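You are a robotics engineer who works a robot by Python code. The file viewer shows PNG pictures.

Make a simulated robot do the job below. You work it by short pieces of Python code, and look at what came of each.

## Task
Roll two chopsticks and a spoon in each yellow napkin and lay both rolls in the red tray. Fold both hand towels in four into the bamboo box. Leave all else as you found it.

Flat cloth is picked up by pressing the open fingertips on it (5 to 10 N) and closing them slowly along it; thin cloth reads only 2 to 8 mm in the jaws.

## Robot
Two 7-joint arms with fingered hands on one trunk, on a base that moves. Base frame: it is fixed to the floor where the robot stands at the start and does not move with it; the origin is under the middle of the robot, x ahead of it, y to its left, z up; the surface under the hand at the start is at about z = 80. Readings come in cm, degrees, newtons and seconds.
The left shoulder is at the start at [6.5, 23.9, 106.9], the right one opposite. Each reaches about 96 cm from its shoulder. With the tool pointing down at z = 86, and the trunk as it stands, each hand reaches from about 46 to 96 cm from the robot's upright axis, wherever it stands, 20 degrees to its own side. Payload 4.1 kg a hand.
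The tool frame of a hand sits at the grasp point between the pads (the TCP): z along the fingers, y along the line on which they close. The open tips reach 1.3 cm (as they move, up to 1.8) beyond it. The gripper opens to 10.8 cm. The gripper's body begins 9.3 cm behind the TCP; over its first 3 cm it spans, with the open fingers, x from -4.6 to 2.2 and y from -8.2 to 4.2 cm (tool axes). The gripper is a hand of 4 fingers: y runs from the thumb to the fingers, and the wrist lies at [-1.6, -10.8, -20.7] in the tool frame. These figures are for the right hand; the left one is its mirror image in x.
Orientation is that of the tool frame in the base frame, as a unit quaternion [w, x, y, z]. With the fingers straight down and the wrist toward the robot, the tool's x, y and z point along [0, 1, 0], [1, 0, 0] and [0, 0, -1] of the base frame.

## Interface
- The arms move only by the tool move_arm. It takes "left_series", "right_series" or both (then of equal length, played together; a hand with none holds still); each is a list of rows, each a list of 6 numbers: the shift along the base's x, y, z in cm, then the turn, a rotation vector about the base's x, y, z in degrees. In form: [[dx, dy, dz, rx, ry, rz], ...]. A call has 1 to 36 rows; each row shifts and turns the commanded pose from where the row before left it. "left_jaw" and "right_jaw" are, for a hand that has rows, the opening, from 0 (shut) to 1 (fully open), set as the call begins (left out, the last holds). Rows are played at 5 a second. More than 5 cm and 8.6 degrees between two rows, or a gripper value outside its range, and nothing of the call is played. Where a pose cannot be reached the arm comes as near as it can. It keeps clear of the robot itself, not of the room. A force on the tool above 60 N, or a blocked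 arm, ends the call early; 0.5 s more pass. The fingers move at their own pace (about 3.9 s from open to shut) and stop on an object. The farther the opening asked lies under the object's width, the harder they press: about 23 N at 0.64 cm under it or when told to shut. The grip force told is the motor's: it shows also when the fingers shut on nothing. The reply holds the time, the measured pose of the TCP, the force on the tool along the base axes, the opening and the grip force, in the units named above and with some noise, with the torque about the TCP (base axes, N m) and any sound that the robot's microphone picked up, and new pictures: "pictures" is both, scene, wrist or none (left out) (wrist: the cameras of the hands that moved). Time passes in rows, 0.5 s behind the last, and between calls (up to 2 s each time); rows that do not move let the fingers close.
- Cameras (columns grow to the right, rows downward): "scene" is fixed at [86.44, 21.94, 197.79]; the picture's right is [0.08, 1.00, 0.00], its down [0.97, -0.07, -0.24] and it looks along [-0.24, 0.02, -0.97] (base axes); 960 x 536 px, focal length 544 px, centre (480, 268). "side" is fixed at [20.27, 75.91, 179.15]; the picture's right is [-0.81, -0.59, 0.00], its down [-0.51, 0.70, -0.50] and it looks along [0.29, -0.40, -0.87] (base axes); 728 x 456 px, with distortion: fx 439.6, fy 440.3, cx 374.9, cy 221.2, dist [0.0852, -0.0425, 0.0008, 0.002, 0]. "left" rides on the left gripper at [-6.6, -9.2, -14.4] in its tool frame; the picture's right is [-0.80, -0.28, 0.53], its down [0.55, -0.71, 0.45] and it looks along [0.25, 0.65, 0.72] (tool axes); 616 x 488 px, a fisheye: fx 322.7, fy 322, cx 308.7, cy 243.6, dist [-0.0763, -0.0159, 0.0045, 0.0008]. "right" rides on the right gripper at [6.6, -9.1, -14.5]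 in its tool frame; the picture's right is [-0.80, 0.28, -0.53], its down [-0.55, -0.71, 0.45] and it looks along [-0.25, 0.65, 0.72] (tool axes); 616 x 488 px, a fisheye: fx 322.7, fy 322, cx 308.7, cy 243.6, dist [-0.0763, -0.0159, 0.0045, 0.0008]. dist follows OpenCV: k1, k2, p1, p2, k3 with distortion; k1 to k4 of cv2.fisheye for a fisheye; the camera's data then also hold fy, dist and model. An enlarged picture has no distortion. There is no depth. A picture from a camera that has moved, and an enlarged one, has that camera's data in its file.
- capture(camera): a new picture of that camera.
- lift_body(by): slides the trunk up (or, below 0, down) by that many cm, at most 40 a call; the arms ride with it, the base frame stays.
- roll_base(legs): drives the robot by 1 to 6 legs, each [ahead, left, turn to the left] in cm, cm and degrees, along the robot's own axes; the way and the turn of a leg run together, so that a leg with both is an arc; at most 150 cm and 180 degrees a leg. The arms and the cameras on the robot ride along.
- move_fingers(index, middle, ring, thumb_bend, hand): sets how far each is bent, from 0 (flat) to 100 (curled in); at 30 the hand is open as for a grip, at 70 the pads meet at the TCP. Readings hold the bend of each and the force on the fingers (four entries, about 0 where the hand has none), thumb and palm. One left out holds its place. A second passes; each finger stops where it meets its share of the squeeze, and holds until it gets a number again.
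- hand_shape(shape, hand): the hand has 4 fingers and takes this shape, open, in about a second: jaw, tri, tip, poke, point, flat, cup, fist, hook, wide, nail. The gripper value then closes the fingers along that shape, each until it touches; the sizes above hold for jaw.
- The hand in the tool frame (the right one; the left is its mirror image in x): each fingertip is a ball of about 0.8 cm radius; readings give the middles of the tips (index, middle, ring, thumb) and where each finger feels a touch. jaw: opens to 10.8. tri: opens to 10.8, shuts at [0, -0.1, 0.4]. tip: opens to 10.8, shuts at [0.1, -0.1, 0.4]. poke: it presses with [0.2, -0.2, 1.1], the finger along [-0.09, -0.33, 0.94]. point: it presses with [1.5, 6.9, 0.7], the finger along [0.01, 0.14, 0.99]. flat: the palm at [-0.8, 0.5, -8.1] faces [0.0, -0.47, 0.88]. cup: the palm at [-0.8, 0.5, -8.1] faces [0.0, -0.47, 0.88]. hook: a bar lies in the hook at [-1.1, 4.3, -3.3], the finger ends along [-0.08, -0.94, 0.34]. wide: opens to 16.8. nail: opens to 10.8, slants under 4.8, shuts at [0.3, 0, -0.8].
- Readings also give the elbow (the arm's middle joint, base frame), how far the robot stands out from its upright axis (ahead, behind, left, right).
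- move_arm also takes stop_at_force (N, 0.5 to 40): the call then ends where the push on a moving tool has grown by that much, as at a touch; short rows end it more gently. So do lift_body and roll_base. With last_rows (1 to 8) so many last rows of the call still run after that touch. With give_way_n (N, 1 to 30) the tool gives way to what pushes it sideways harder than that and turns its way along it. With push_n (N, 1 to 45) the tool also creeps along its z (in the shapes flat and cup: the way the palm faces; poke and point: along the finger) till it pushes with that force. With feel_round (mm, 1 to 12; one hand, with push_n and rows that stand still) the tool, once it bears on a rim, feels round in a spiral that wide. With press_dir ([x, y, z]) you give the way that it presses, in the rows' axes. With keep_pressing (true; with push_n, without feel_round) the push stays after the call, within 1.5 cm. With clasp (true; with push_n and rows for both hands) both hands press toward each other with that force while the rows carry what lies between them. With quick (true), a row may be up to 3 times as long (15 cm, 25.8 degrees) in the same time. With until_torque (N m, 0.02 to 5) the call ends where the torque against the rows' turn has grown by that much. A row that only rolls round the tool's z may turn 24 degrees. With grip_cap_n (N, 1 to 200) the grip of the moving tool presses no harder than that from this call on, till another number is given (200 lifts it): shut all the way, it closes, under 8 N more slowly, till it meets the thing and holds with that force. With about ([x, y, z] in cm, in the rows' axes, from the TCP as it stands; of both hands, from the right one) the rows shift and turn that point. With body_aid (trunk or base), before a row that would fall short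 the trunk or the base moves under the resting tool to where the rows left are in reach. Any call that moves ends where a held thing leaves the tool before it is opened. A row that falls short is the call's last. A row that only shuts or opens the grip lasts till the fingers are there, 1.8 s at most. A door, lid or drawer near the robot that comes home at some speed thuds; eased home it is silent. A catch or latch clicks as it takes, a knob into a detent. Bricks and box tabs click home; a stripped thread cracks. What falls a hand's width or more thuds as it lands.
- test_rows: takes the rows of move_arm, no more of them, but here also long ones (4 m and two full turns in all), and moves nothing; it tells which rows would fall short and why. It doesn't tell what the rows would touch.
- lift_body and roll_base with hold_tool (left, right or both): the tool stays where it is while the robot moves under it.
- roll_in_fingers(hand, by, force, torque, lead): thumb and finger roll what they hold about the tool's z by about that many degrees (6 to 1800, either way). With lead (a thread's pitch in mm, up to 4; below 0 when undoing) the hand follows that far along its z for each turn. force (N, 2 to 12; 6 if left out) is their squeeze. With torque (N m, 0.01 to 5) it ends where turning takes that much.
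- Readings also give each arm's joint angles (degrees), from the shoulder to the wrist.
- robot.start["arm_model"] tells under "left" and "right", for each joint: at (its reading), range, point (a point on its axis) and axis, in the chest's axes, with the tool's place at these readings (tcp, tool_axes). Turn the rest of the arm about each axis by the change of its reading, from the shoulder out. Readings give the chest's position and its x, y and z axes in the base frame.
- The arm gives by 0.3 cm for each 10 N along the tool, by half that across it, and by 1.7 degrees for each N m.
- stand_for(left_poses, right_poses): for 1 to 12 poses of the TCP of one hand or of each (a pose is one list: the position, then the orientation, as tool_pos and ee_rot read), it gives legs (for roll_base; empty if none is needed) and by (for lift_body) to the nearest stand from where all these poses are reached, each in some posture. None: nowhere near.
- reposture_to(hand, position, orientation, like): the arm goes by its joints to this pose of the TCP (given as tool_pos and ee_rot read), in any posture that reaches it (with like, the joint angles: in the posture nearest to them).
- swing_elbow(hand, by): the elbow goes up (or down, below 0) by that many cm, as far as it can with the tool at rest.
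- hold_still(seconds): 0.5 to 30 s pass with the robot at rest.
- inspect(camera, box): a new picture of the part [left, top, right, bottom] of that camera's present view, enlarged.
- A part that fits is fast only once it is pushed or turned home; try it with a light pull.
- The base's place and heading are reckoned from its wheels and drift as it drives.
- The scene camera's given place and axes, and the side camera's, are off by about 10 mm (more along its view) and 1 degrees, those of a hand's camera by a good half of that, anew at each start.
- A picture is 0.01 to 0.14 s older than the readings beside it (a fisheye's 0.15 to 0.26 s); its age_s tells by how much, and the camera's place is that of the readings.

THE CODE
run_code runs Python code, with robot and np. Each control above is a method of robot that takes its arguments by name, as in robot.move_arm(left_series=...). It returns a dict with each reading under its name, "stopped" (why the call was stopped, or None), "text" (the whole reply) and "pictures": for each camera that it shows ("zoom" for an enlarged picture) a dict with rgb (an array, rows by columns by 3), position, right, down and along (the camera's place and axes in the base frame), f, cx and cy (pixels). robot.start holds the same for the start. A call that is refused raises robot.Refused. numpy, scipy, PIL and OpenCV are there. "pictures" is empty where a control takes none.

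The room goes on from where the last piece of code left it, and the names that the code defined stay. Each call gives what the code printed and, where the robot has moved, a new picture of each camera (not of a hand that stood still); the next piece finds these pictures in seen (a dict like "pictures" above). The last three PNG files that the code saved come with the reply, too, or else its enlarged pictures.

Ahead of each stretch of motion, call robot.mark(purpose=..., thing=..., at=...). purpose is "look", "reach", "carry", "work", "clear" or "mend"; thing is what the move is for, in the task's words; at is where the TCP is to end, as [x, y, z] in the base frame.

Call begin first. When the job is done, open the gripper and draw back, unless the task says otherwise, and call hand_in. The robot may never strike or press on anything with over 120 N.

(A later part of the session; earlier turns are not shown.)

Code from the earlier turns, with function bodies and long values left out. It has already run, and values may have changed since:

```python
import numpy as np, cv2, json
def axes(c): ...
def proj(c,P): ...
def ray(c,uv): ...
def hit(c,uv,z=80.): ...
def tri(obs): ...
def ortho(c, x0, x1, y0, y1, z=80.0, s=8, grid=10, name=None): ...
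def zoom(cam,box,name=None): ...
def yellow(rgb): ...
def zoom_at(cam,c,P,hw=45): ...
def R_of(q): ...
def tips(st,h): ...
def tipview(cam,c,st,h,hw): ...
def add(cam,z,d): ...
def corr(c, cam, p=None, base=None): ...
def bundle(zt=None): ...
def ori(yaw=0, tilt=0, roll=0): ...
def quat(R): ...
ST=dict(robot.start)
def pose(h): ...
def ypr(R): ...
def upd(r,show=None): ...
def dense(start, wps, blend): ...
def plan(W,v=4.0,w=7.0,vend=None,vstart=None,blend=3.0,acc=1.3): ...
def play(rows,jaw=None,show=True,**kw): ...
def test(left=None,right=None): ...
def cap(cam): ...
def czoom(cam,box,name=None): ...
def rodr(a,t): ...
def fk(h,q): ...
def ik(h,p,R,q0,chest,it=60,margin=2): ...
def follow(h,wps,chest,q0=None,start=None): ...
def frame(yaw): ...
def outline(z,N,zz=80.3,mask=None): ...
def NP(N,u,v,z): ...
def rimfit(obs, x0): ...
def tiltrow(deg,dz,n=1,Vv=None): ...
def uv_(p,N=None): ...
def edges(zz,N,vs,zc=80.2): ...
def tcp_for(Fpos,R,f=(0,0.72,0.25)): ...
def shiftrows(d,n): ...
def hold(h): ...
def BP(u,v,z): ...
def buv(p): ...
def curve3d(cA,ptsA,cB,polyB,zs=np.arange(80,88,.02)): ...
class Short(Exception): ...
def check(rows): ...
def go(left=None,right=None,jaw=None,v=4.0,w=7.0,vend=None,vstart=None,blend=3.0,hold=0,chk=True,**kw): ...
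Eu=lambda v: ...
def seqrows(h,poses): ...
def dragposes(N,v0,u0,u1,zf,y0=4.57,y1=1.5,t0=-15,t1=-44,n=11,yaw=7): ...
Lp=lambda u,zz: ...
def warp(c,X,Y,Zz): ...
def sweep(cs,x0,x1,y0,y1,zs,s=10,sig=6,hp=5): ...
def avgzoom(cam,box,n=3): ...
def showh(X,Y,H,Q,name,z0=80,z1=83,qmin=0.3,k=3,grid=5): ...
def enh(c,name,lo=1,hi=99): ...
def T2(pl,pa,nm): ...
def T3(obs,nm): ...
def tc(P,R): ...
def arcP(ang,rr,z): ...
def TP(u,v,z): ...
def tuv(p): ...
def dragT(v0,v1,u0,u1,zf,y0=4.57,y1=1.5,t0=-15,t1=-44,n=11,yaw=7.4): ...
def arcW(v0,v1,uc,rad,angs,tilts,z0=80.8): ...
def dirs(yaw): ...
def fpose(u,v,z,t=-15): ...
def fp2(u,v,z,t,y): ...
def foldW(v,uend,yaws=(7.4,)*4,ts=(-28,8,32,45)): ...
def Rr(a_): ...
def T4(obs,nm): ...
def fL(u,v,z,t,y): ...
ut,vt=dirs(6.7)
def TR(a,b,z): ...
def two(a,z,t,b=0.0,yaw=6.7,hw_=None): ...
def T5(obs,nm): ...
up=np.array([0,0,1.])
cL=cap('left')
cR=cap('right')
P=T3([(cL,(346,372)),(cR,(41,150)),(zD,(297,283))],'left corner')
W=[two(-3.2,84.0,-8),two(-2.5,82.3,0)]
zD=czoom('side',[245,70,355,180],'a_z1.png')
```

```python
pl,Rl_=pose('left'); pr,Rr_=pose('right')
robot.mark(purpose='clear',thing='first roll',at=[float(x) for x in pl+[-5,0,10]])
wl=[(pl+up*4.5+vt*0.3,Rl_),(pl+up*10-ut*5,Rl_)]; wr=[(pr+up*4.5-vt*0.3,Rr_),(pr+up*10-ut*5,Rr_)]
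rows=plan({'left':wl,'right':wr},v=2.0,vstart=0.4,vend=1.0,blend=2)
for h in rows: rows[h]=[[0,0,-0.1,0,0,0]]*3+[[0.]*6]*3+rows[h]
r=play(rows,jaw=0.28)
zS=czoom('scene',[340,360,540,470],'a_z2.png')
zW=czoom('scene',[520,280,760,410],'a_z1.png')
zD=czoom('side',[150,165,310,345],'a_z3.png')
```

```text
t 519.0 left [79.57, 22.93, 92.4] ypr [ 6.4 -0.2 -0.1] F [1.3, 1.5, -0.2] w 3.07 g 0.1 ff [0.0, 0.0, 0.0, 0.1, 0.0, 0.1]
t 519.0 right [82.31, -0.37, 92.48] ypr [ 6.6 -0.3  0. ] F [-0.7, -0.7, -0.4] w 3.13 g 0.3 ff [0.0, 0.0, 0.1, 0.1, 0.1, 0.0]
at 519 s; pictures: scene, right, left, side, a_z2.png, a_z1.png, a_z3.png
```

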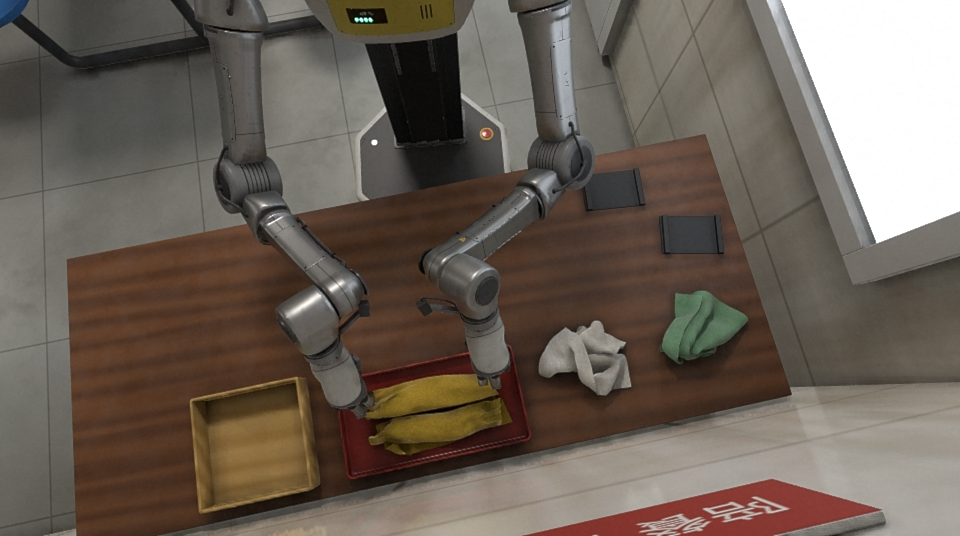

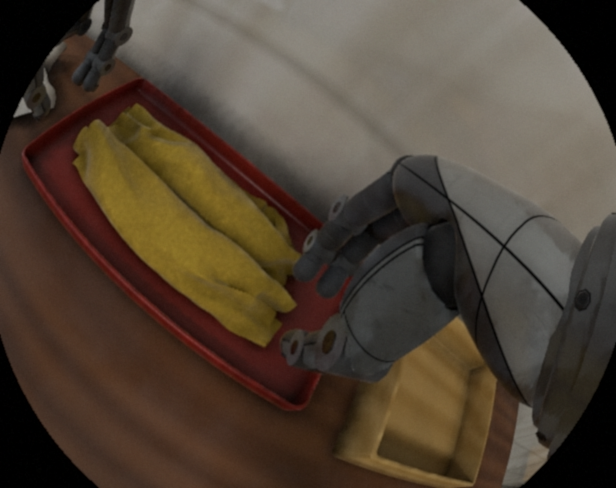

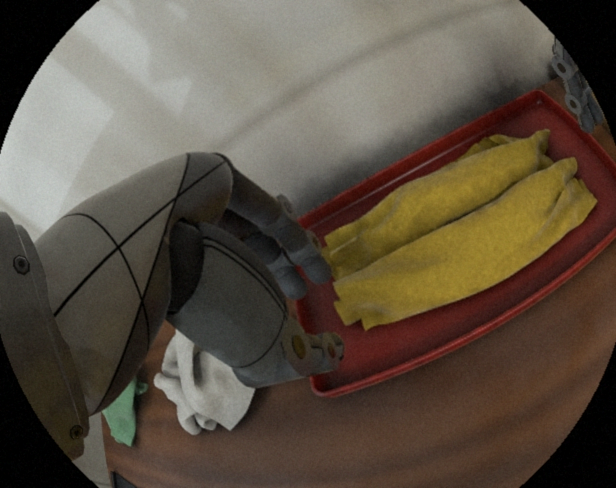

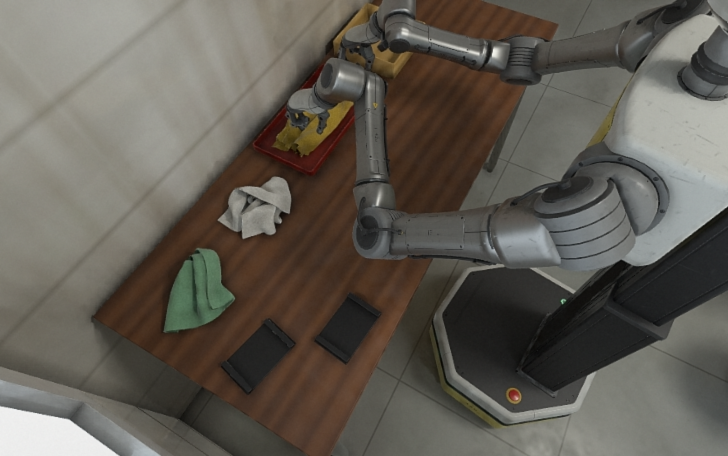

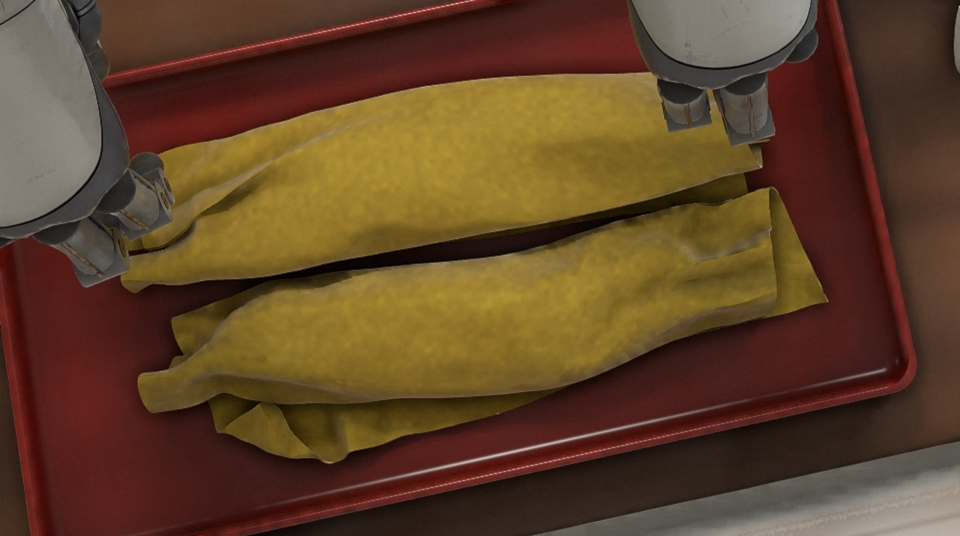

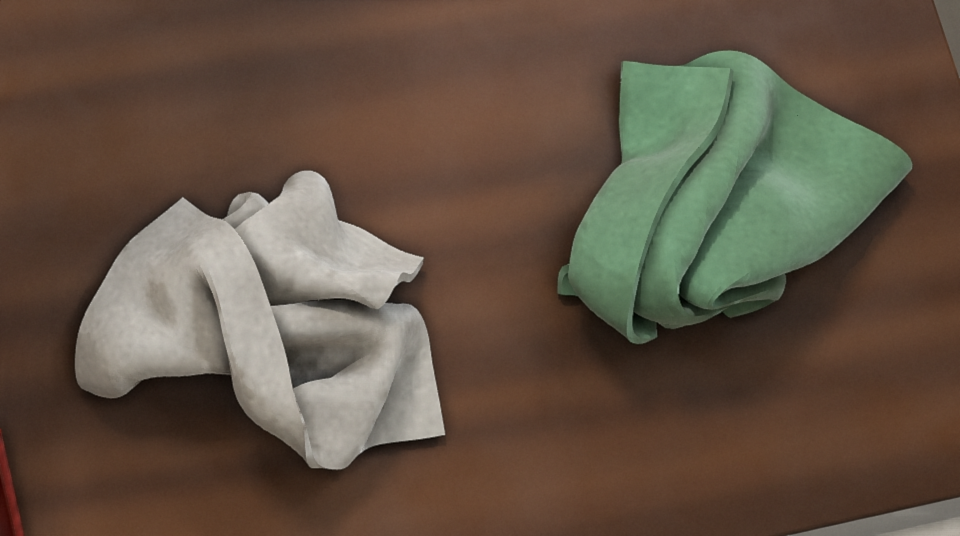

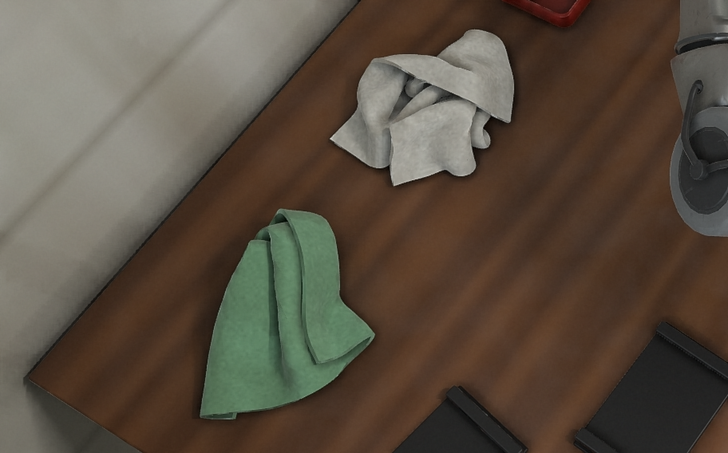

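```python
wS=czoom('scene',[530,315,640,400],'a_z1.png')
wD=czoom('side',[210,170,300,245],'a_z2.png')
wL=czoom('left',[140,320,260,440],'a_z3.png')
```

```text
at 519 s; pictures: a_z1.png, a_z2.png, a_z3.png
```

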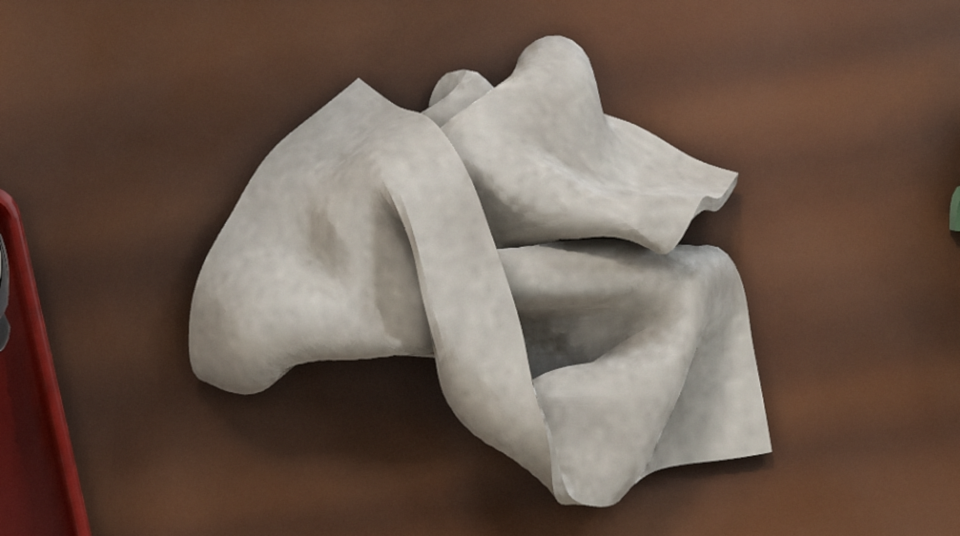

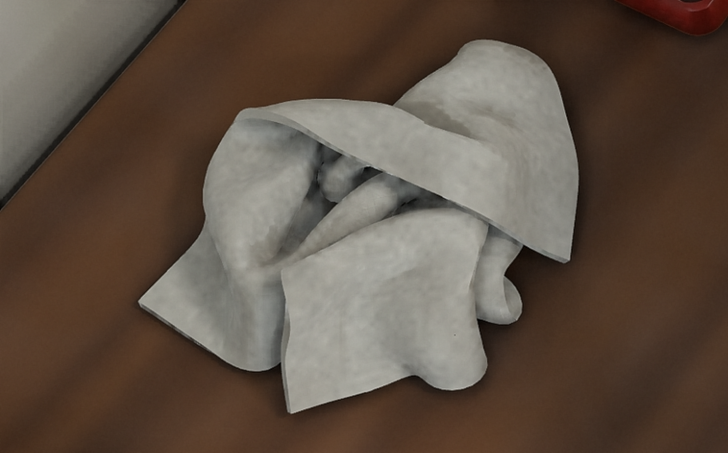

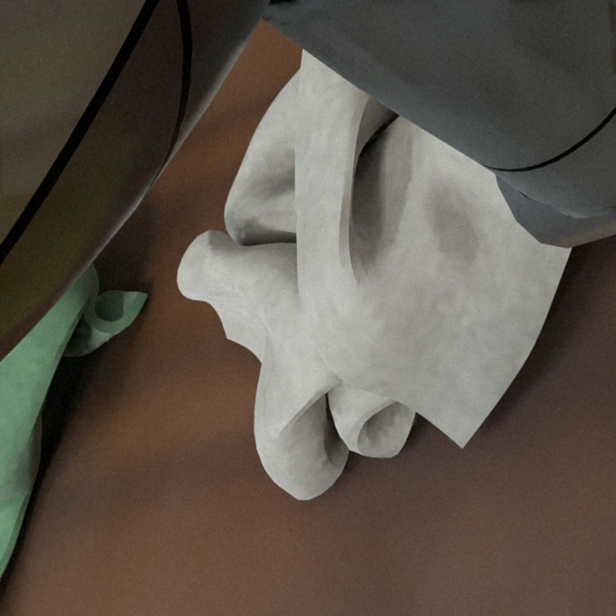

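```python
gS=czoom('scene',[650,285,755,370],'a_z4.png')
gD=czoom('side',[155,240,245,340],'a_z5.png')
```

```text
at 519 s; pictures: a_z4.png, a_z5.png
```

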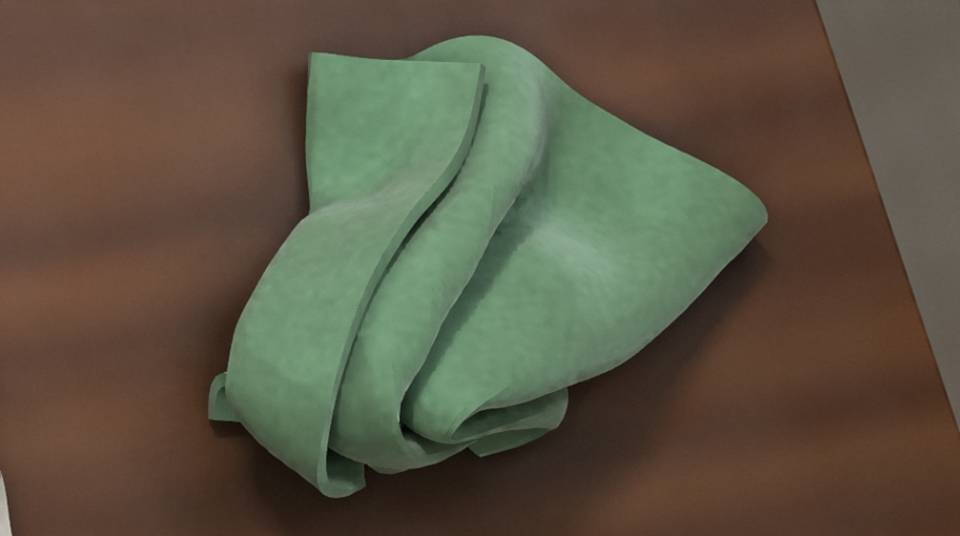

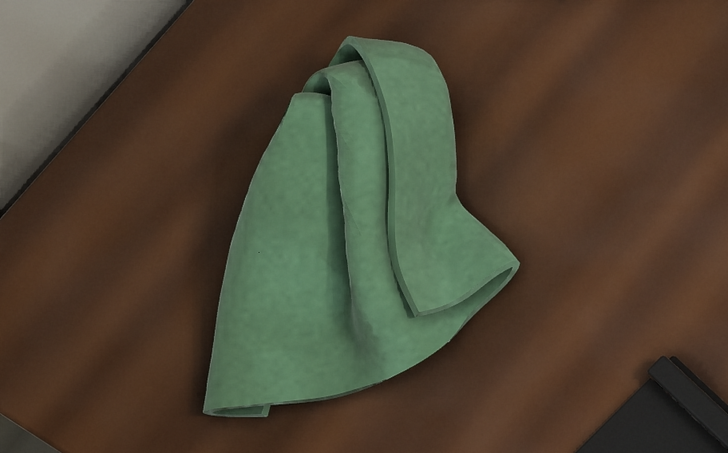

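```python
A=T3([(wS,(358,79)),(wD,(569,260)),(wL,(463,447))],'A')
T3([(wS,(358,79)),(wL,(463,447))],'A S+L')
B_=T3([(wS,(738,173)),(wD,(290,413))],'B')
C_=T3([(wS,(772,453)),(wD,(140,301))],'C')
T3([(wS,(565,500)),(wD,(243,110))],'band far')
print(curve3d(wL,[(480,425),(500,395),(520,365),(540,320),(560,275)],wS,[(358,79),(300,127),(262,163),(225,220),(198,275),(190,330),(195,375)]).round(2))
print(curve3d(wD,[(545,252),(520,241),(490,223),(450,200),(400,176),(350,155),(300,128)],wS,[(358,79),(395,105),(425,113),(455,148),(480,200),(500,260),(522,330),(535,385),(550,440),(560,490)]).round(2))
T3([(gS,(483,65)),(gD,(412,315))],'green E')
T3([(gS,(311,54)),(gD,(518,262))],'green fold near')
T3([(gS,(767,218)),(gD,(204,412))],'green fold left')
T3([(gS,(325,488)),(gD,(349,38))],'green band far')
```

```text
A [73.19 41.51 80.72] [0.05, 0.02, 0.04]
A S+L [73.19 41.54 80.67] [0.04, 0.04]
B [77.41 53.96 81.14] [0.03, 0.03]
C [86.66 53.81 80.8 ] [0.04, 0.04]
band far [87.44 45.69 84.82] [0.3, 0.3]
[[7.373e+01 4.069e+01 8.086e+01 1.900e-01]
 [7.441e+01 3.970e+01 8.110e+01 3.500e-01]
 [7.509e+01 3.878e+01 8.128e+01 3.600e-01]
 [7.612e+01 3.758e+01 8.180e+01 5.000e-02]
 [7.719e+01 3.671e+01 8.196e+01 1.500e-01]]
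[[73.83 42.09 81.58  0.41]
 [74.45 42.68 82.66  0.19]
 [75.19 43.29 84.22  0.16]
 [76.62 43.83 85.38  0.14]
 [78.81 44.35 85.88  0.52]
 [81.21 44.82 85.9   0.42]
 [83.7  45.14 86.14  0.34]]
green E [69.   71.3  83.43] [0.16, 0.16]
green fold near [67.78 66.18 81.46] [0.03, 0.03]
green fold left [74.67 80.73 81.56] [0.06, 0.06]
green band far [82.46 63.   84.45] [0.16, 0.16]
at 519 s; pictures: none, as the robot has not moved
```

```python
print(curve3d(wS,[(768,420),(760,370),(752,325),(742,285),(730,258),(715,247)],wD,[(140,301),(180,324),(220,353),(250,369),(275,368),(282,350)]).round(2))
print(curve3d(wS,[(740,457),(700,461),(665,468),(645,478)],wD,[(140,301),(165,275),(190,248),(207,225),(205,190)]).round(2))
aS=avgzoom('scene',[530,315,640,400],3); aD=avgzoom('side',[210,170,300,245],3)
X,Y,H,Q=sweep([aS,aD],70,92,33,58,np.arange(80,87,0.1),s=10,sig=6)
showh(X,Y,H,Q,'a_h.png',80,86,qmin=0.3)
ortho(wS,70,92,33,58,z=81.5,s=30,grid=5,name='a_o.png');
```

```text
[[85.61 53.78 81.14  0.22]
 [83.97 53.7  81.34  0.12]
 [82.47 53.68 81.2   0.18]
 [81.12 53.56 81.1   0.27]
 [80.19 53.31 81.    0.26]
 [79.78 52.89 80.86  0.11]]
[[86.73 52.79 80.74  0.17]
 [86.75 51.42 80.8   0.28]
 [86.89 50.23 80.8   0.27]
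 [87.16 49.57 80.6   0.12]]
at 519 s; pictures: a_h.png, a_o.png
```

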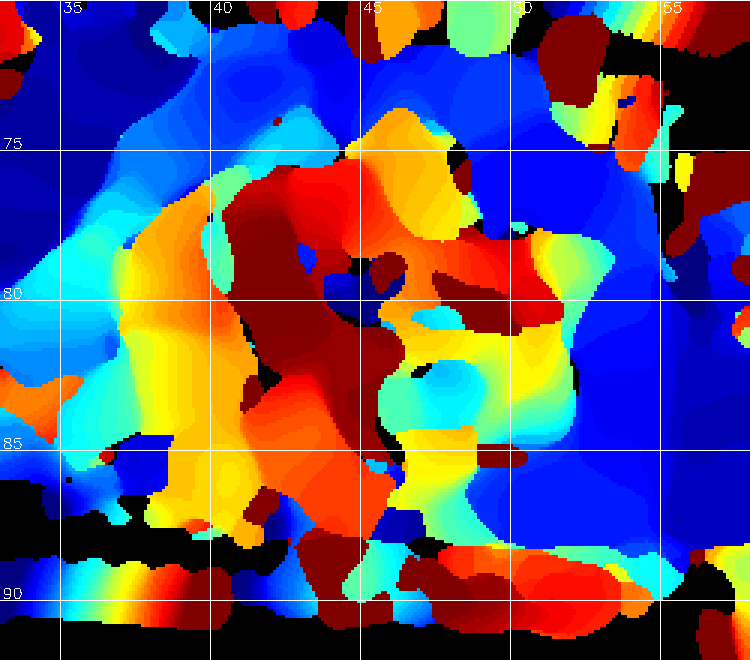

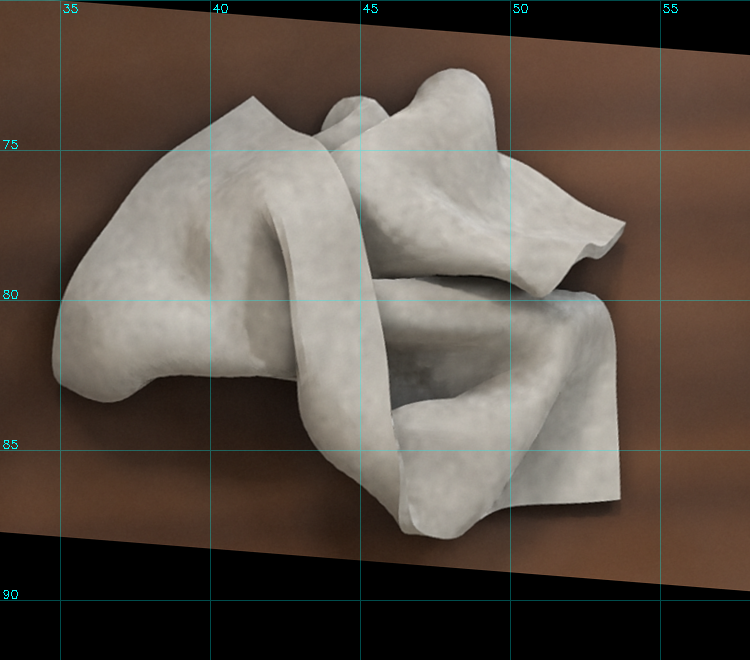

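```python
Rw=ori(3,0)
wl=[(np.array([83.5,45,92.0]),Rw),(np.array([85.15,52.2,86.5]),Rw)]
robot.mark(purpose='reach',thing='white hand towel (corner)',at=[85.15,52.2,81.4])
r=go(left=wl,jaw=0.33,v=4,blend=5)
zL=czoom('left',[240,200,420,380],'a_z1.png')
```

```text
t 522.2 left [85.11, 52.18, 86.45] ypr [3.2 0.1 0.1] F [1.5, 0.1, 1.5] w 3.54 g 0.1 ff [0.0, 0.1, 0.0, 0.0, 0.1, 0.1]
at 522 s; pictures: scene, left, side, a_z1.png
```

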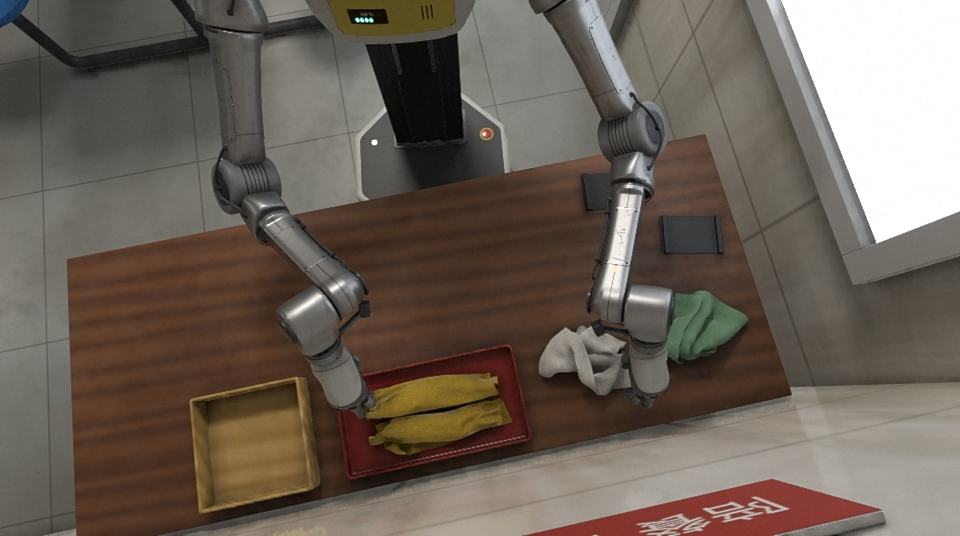

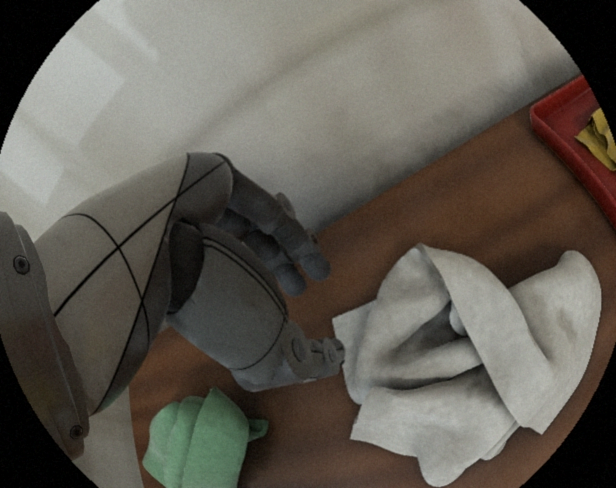

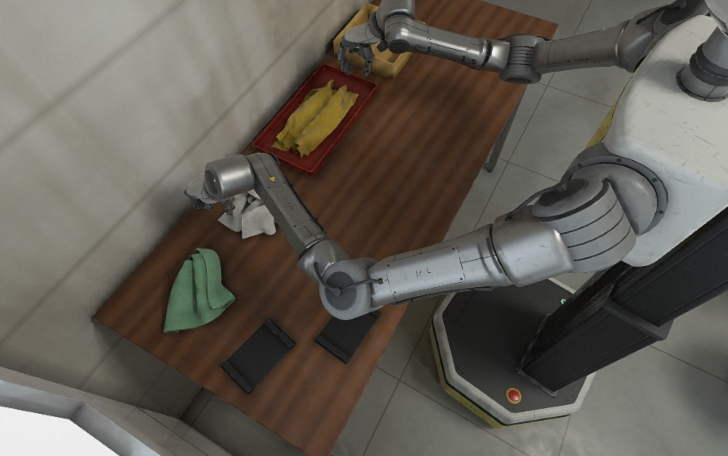

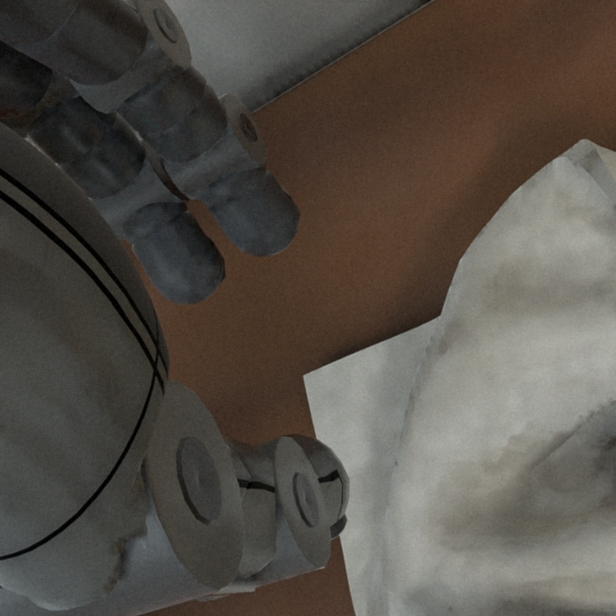

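```python
print(hit(zL,(304,375),80.6),hit(zL,(440,316),80.6),hit(zL,(350,590),81.0))
T3([(zL,(304,375)),(wS,(772,453))],'C L+S')
T3([(zL,(304,375)),(wD,(140,301))],'C L+D')
print(tips(ST,'left').round(2))
```

```text
[[86.86 53.72 80.6 ]] [[87.06 50.09 80.6 ]] [[81.9 53.4 81. ]]
C L+S [86.73 53.74 80.82] [0.12, 0.12]
C L+D [86.84 53.73 80.54] [0.04, 0.04]
[[87.69 51.77 86.06]
 [87.38 53.5  86.07]
 [83.92 54.76 92.43]
 [82.5  51.86 86.13]]
at 522 s; pictures: none, as the robot has not moved
```

```python
r=go(left=[(np.array([85.3,52.5,81.7]),ori(0,0))],v=1.3,vend=0.4)
rows={'left':[[0.]*6]*4}
r=play(rows,push_n=7)
print(tips(ST,'left').round(2))
rows={'left':[[0.]*6]*10}
r=play(rows,jaw=0.0,push_n=7,grip_cap_n=14)
print(tips(ST,'left').round(2))
zL=czoom('left',[250,230,410,390],'a_z1.png')
zD=czoom('side',[195,170,285,245],'a_z2.png')
```

```text
t 523.7 left [85.31, 52.48, 81.74] ypr [ 0.1  0.1 -0.2] F [0.8, 0.0, 1.0] w 3.54 g 0.0 ff [0.0, 0.1, 0.0, 0.0, 0.1, 0.0]
t 524.8 left [85.3, 52.47, 81.43] ypr [ 0.1  0.1 -0.1] F [0.4, 0.7, 5.3] w 3.57 g 0.0 ff [0.0, 0.1, 0.0, 0.0, 0.1, 0.0]
[[87.85 51.92 81.04]
 [87.63 53.67 81.05]
 [84.24 55.12 87.4 ]
 [82.68 52.28 81.11]]
t 528.9 left [85.34, 52.41, 81.51] ypr [ 0.1 -0.  -0.2] F [0.4, -1.2, 6.6] w 0.0 g 13.6 ff [0.0, 0.0, 0.1, 0.1, 0.0, 0.1]
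[[85.45 51.53 81.24]
 [85.32 53.51 81.21]
 [84.48 54.98 88.6 ]
 [83.92 52.17 81.17]]
at 529 s; pictures: scene, left, side, a_z1.png, a_z2.png
```

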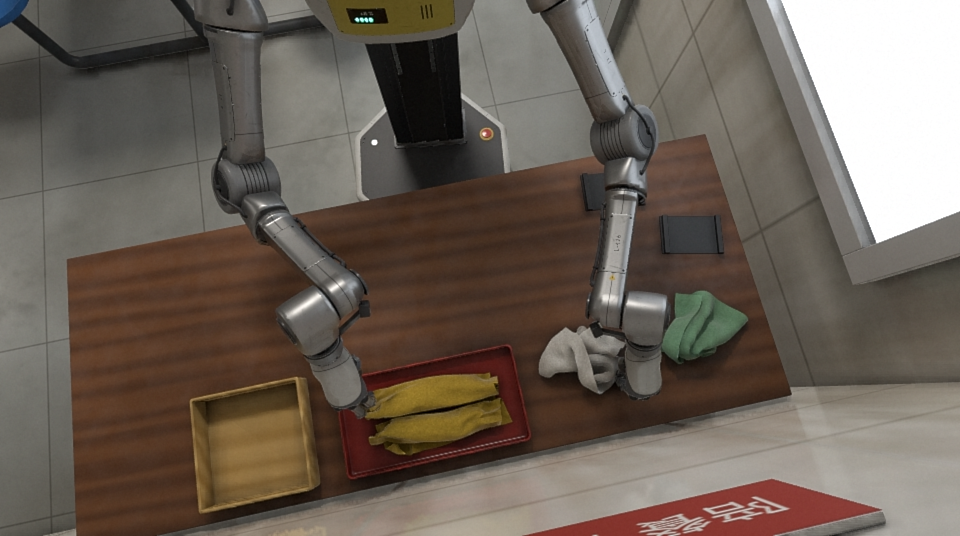

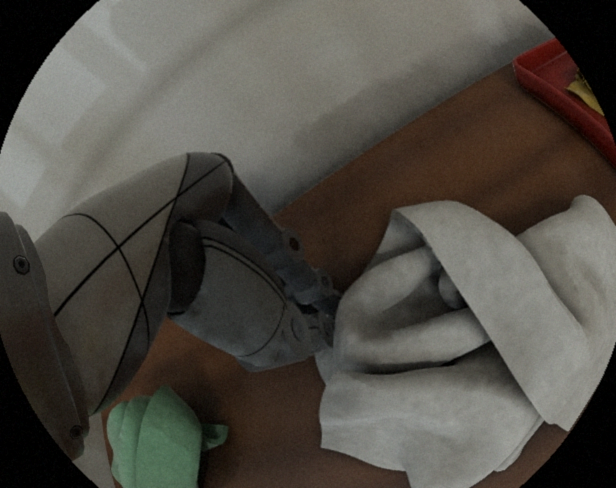

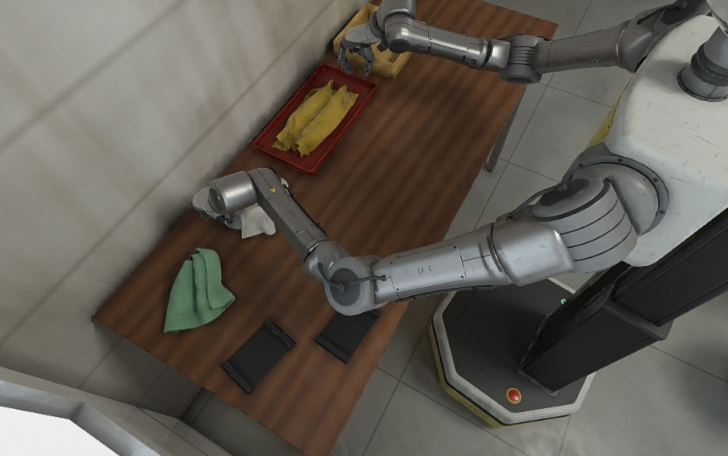

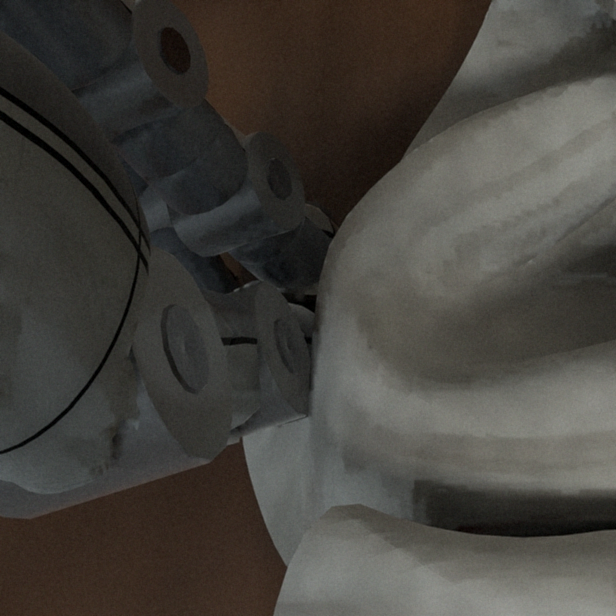

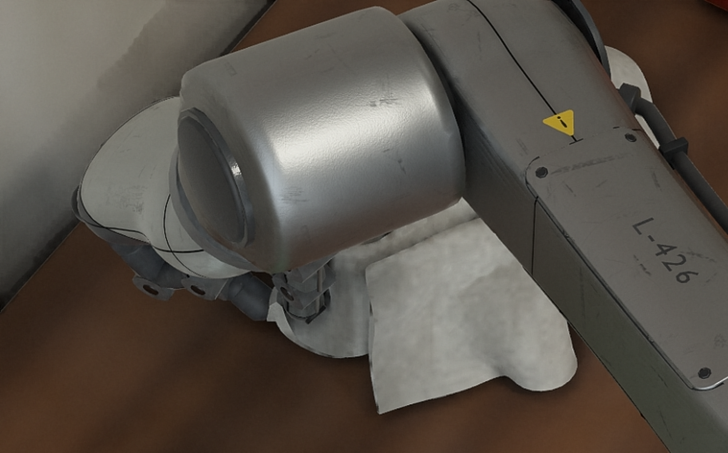

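```python
robot.mark(purpose='carry',thing='white hand towel (lift by its corner)',at=[82.5,49.5,94])
r=go(left=[(np.array([85.2,52.3,84.0]),ori(0,0)),(np.array([82.5,49.5,94]),ori(0,-10))],v=1.8,vstart=0.4,vend=1.0)
zL=czoom('left',[250,230,410,390],'a_z1.png')
```

```text
t 531.0 left [82.41, 49.56, 93.7] ypr [-0.  -9.7  0.2] F [0.7, -0.6, 0.4] w 0.0 g 13.5 ff [0.0, 0.1, 0.0, 0.0, 0.1, 0.0]
at 531 s; pictures: scene, left, side, a_z1.png
```

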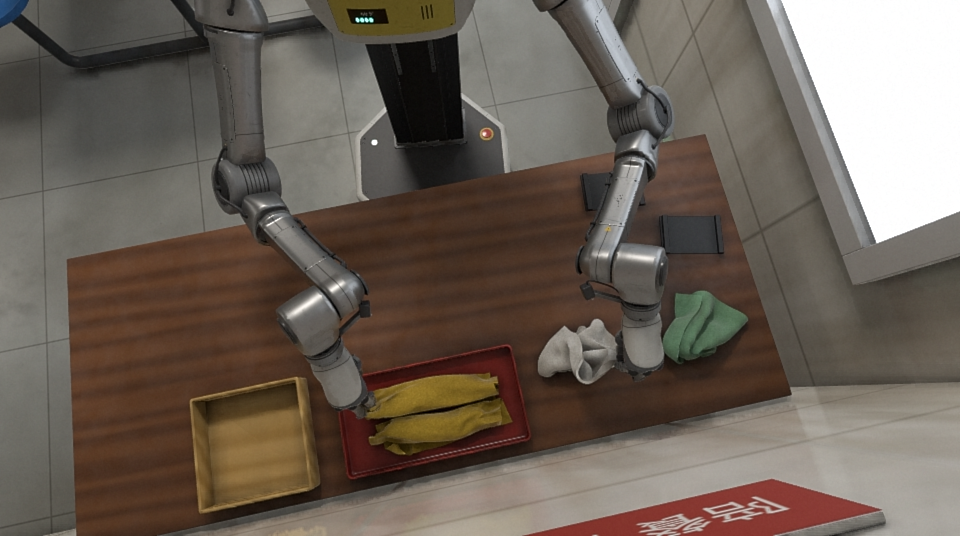

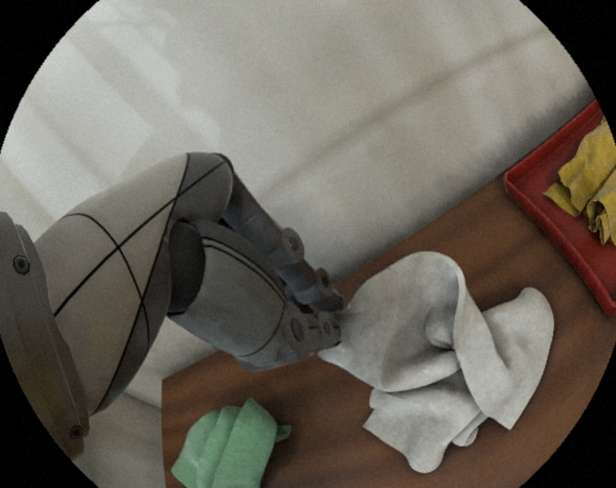

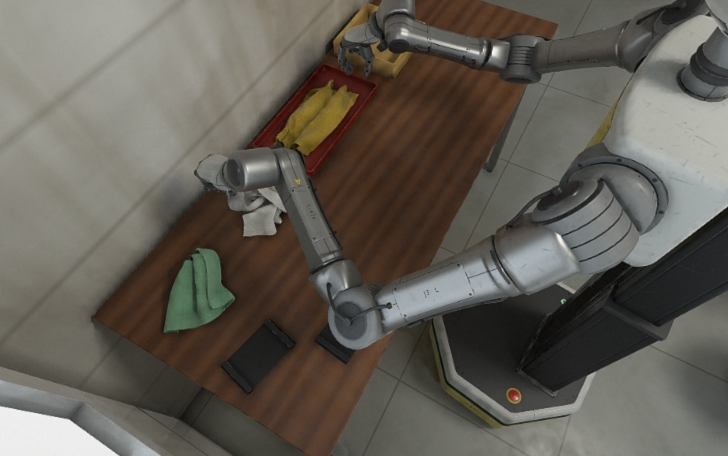

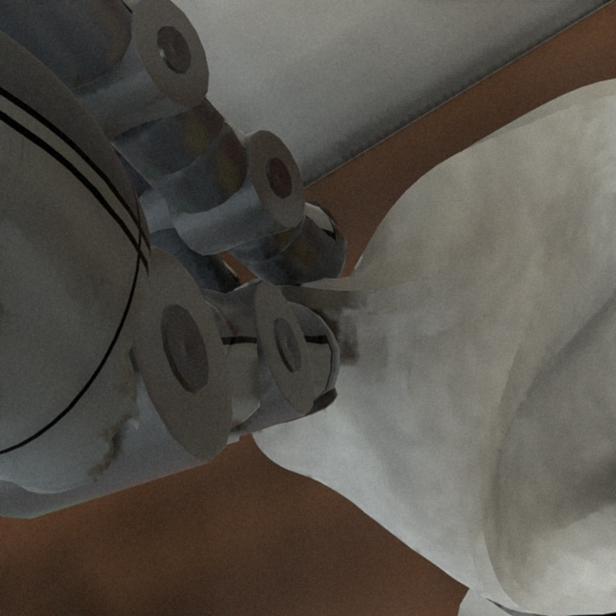

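```python
chest=np.array(ST['chest position'])
follow('left',[(np.array([78,45,112.]),ori(0,-35)),(np.array([73,38,126.]),ori(0,-50)),(np.array([70,22,126.]),ori(-5,-50))],chest)
follow('right',[(np.array([70,-8,98.]),ori(-10,0,40)),(np.array([66,-4,98.]),ori(-20,0,80)),(np.array([70,14,98.]),ori(-20,0,80)),(np.array([64,-2,114.]),ori(7,-35,10))],chest)
print(robot.start['arm_model']['right'])
```

```text
left [ 78.  45. 112.] [ -0. -35.   0.] err 0.0 [ 28.  41. -15. 117.   7. -69.  47.] elbow [ 34.  58. 102.]
   left [ 73.  38. 126.] [  0. -50.   0.] err 0.0 [ 37.  38. -17. 131.  -3. -81.  50.] elbow [ 39.  55. 104.]
   left [ 70.  22. 126.] [ -5. -50.  -0.] err 0.0 [ 47.  24. -35. 131. -16. -94.  53.] elbow [ 45.  45. 104.]
   right [70. -8. 98.] [-10.   0.  40.] err 0.0 [ 18.  21.  -3. 119.  39. -77.  42.] elbow [ 29. -25.  93.]
   right [66. -4. 98.] [-20.   0.  80.] err 0.0 [  0.   3.   5. 122.  53. -50.  38.] elbow [ 17. -14.  88.]
   right [70. 14. 98.] [-20.   0.  80.] err 0.0 [  6. -18.  -8. 111.  29. -44.  37.] elbow [20.  0. 90.]
   right [ 64.  -2. 114.] [  7. -35.  10.] err 0.0 [ 29. -16.   2. 142.   2. -98. -10.] elbow [33.  0. 95.]
{'at': [98.79, 39.83, -67.01, 103.76, -110.61, 92.55, -96.62], 'range': [[-66.0, 170.0], [-23.0, 147.0], [-147.0, 147.0], [2.0, 144.0], [-164.0, 164.0], [-115.0, 115.0], [-172.0, 172.0]], 'point': [[6.67, -16.78, 0.02], [8.81, -23.4, 2.41], [19.28, -27.15, 5.29], [44.62, -32.94, 12.55], [48.32, -22.75, 14.58], [44.62, 0.28, 13.08], [47.96, 0.29, 8.7]], 'axis': [[-0.0009, -0.9559, 0.2936], [0.1557, -0.2902, -0.9442], [0.9113, -0.3266, 0.2507], [-0.2922, -0.0842, 0.9526], [0.065, 0.9921, 0.1076], [-0.7902, 0.117, -0.6016], [0.6059, 0.0018, -0.7955]], 'slides': [False, False, False, False, False, False, False], 'tcp': [55.55, 1.95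, -7.56], 'tool_axes': [[0.0003, 1.0, 0.0025], [1.0, -0.0003, 0.0051], [0.0051, 0.0025, -1.0]]}
at 531 s; pictures: none, as the robot has not moved
```

```python
pr,Rr_=pose('right')
wl=[(np.array([79,46,111.]),ori(0,-33)),(np.array([74,39,125.]),ori(0,-48)),(np.array([69,23,126.]),ori(-5,-50))]
wr=[(np.array([76,-6,96.]),ori(0,0,20)),(np.array([69,-10,99.]),ori(-12,0,50)),(np.array([65,-10,99.]),ori(-20,0,70))]
robot.mark(purpose='carry',thing='white hand towel (hang it by its corner)',at=[69,23,126])
r=go(left=wl,right=wr,jaw={'right':0.55},v=3.2,vend=0.5,blend=6)
r=upd(robot.hold_still(seconds=1.0))
```

```text
t 536.1 left [69.1, 23.03, 125.92] ypr [ -5.2 -50.1   0.1] F [-0.1, -4.0, 2.0] w 0.0 g 14.3 ff [0.1, 0.0, 0.0, 0.0, 0.0, 0.0]
t 536.1 right [64.98, -10.08, 98.99] ypr [-20.1   0.1  69.8] F [0.4, -1.5, 0.7] w 5.8 g 0.0 ff [0.0, 0.1, 0.1, 0.0, 0.0, 0.1]
at 538 s; pictures: scene, right, left, side
```

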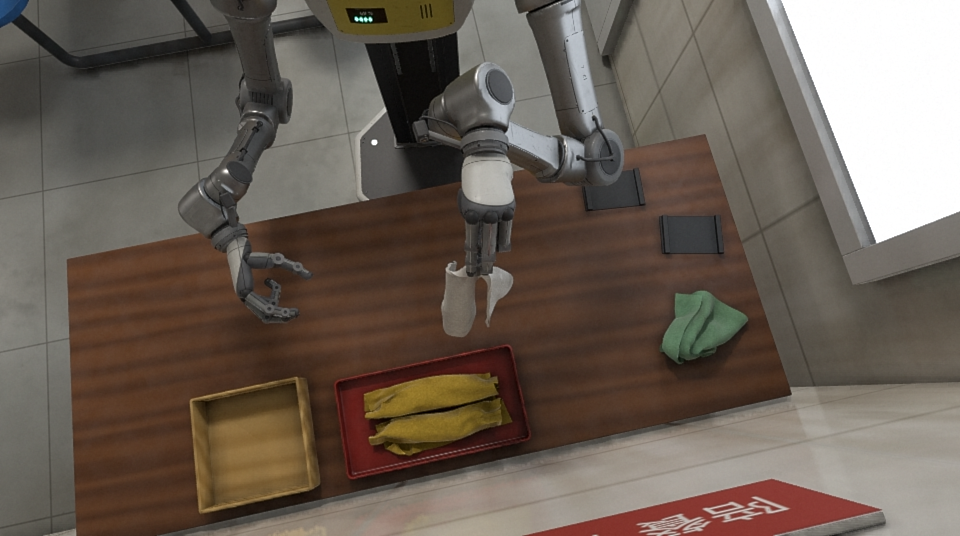

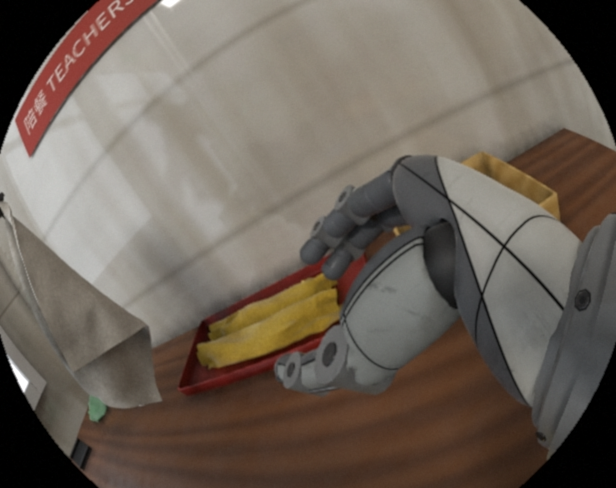

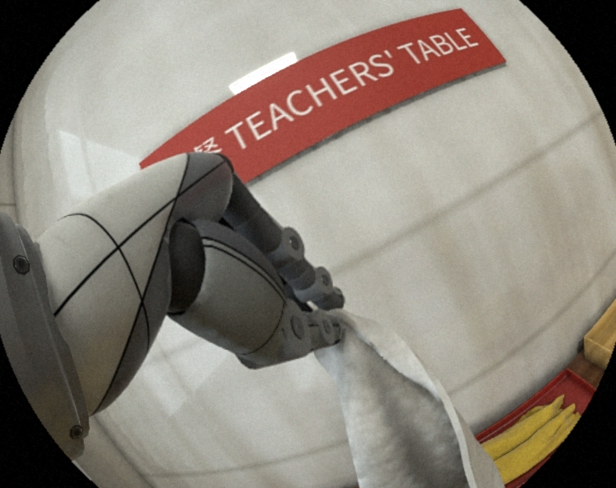

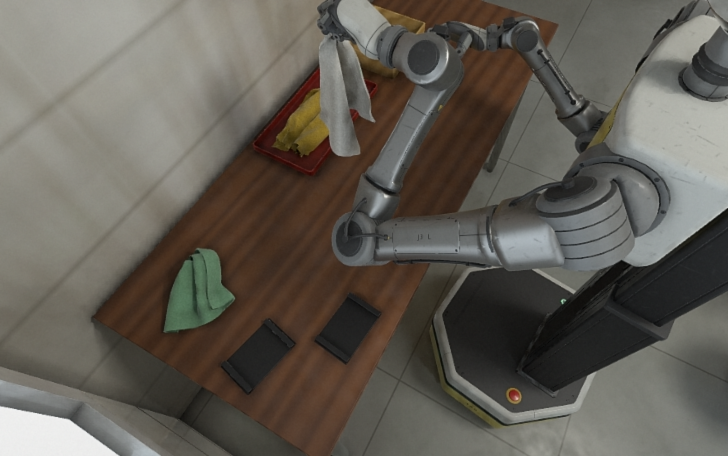

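```python
hS=czoom('scene',[420,250,540,345],'a_z1.png')
hD=czoom('side',[290,25,400,165],'a_z2.png')
hR=czoom('right',[10,240,200,430],'a_z3.png')
```

```text
at 543 s; pictures: a_z1.png, a_z2.png, a_z3.png
```

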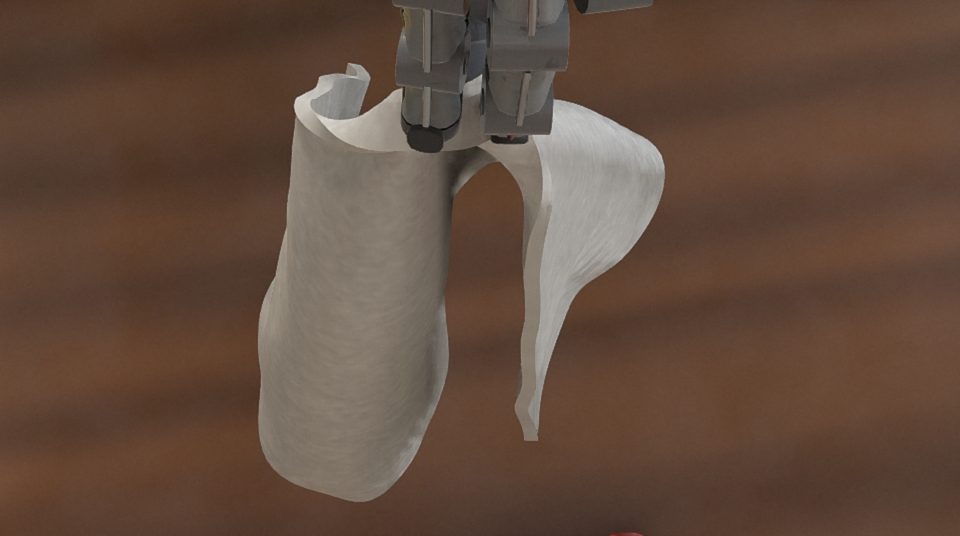

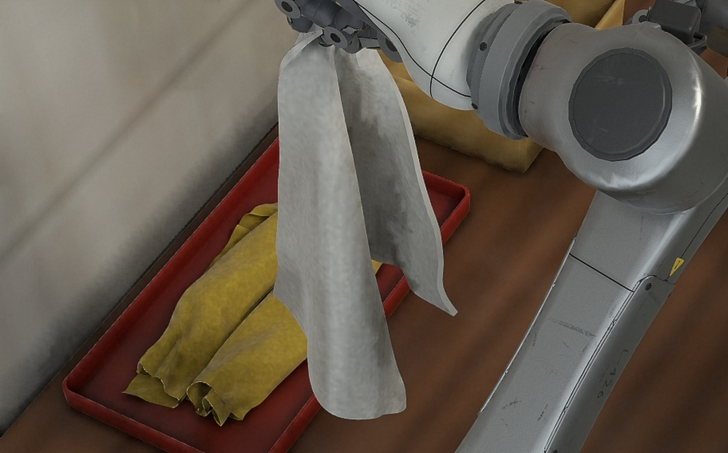

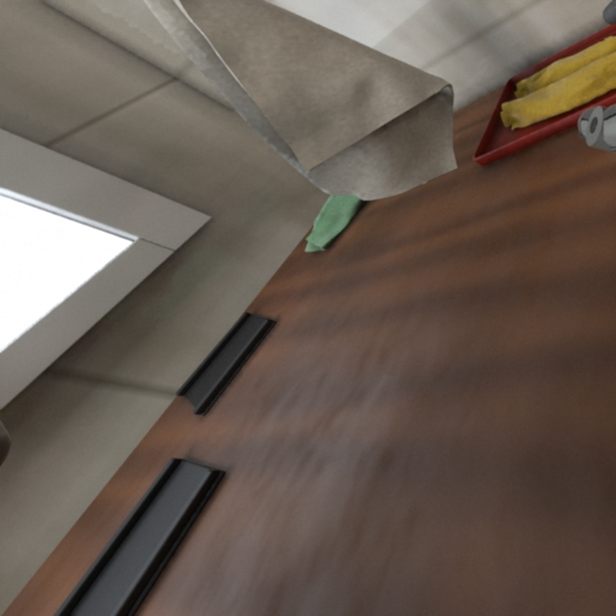

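```python
A=T3([(hR,(306,174)),(hD,(456,315)),(hS,(350,66))],'A'); print(np.linalg.norm(A-hold('left')))
T3([(hR,(306,174)),(hD,(456,315))],'A RD')
T3([(hR,(457,168)),(hS,(530,440))],'bottom')
T3([(hR,(450,84)),(hS,(365,500))],'bulge')
print('up edge'); print(curve3d(hD,[(452,305),(443,285),(442,250),(432,205),(418,160),(408,115),(390,75)],hR,[(306,174),(285,148),(255,110),(225,70),(200,35),(175,0)],zs=np.arange(90,126,.05)).round(2))
print('low edge'); print(curve3d(hR,[(320,165),(345,150),(375,132),(410,110),(440,92)],hD,[(456,315),(435,305),(410,290),(402,268),(375,260),(360,250)],zs=np.arange(90,126,.05)).round(2))
print(curve3d(hR,[(320,165),(345,150),(375,132),(410,110),(440,92)],hS,[(350,66),(325,80),(300,110),(290,190),(275,280),(260,330),(262,440),(300,487),(365,500)],zs=np.arange(90,126,.05)).round(2))
```

```text
A [ 62.13  19.54 102.01] [0.13, 0.15, 0.17]
24.629578051075658
A RD [ 62.18  19.34 101.95] [0.04, 0.04]
bottom [72.28 25.05 86.27] [0.39, 0.39]
bulge [75.93 18.73 96.99] [0.55, 0.55]
up edge
[[ 62.47  19.43 102.9    0.25]
 [ 63.05  19.65 104.7    0.62]
 [ 63.57  18.99 107.15   0.28]
 [ 64.51  18.74 110.45   0.39]
 [ 65.56  18.7  113.65   0.24]
 [ 66.46  18.39 116.55   0.55]
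 [ 67.66  18.48 119.05  11.49]]
low edge
[[ 63.05  19.16 101.65   0.28]
 [ 64.71  18.69 101.05   0.9 ]
 [ 67.02  18.18 100.2    1.39]
 [ 69.63  16.22  99.45   0.87]
 [ 72.9   15.63  98.25   0.87]]
[[ 62.82  18.4  101.8    1.63]
 [ 64.38  17.76 101.25   1.05]
 [ 66.58  17.15 100.45   2.02]
 [ 69.63  16.22  99.45   0.86]
 [ 73.1   15.94  98.15   2.19]]
at 543 s; pictures: none, as the robot has not moved
```

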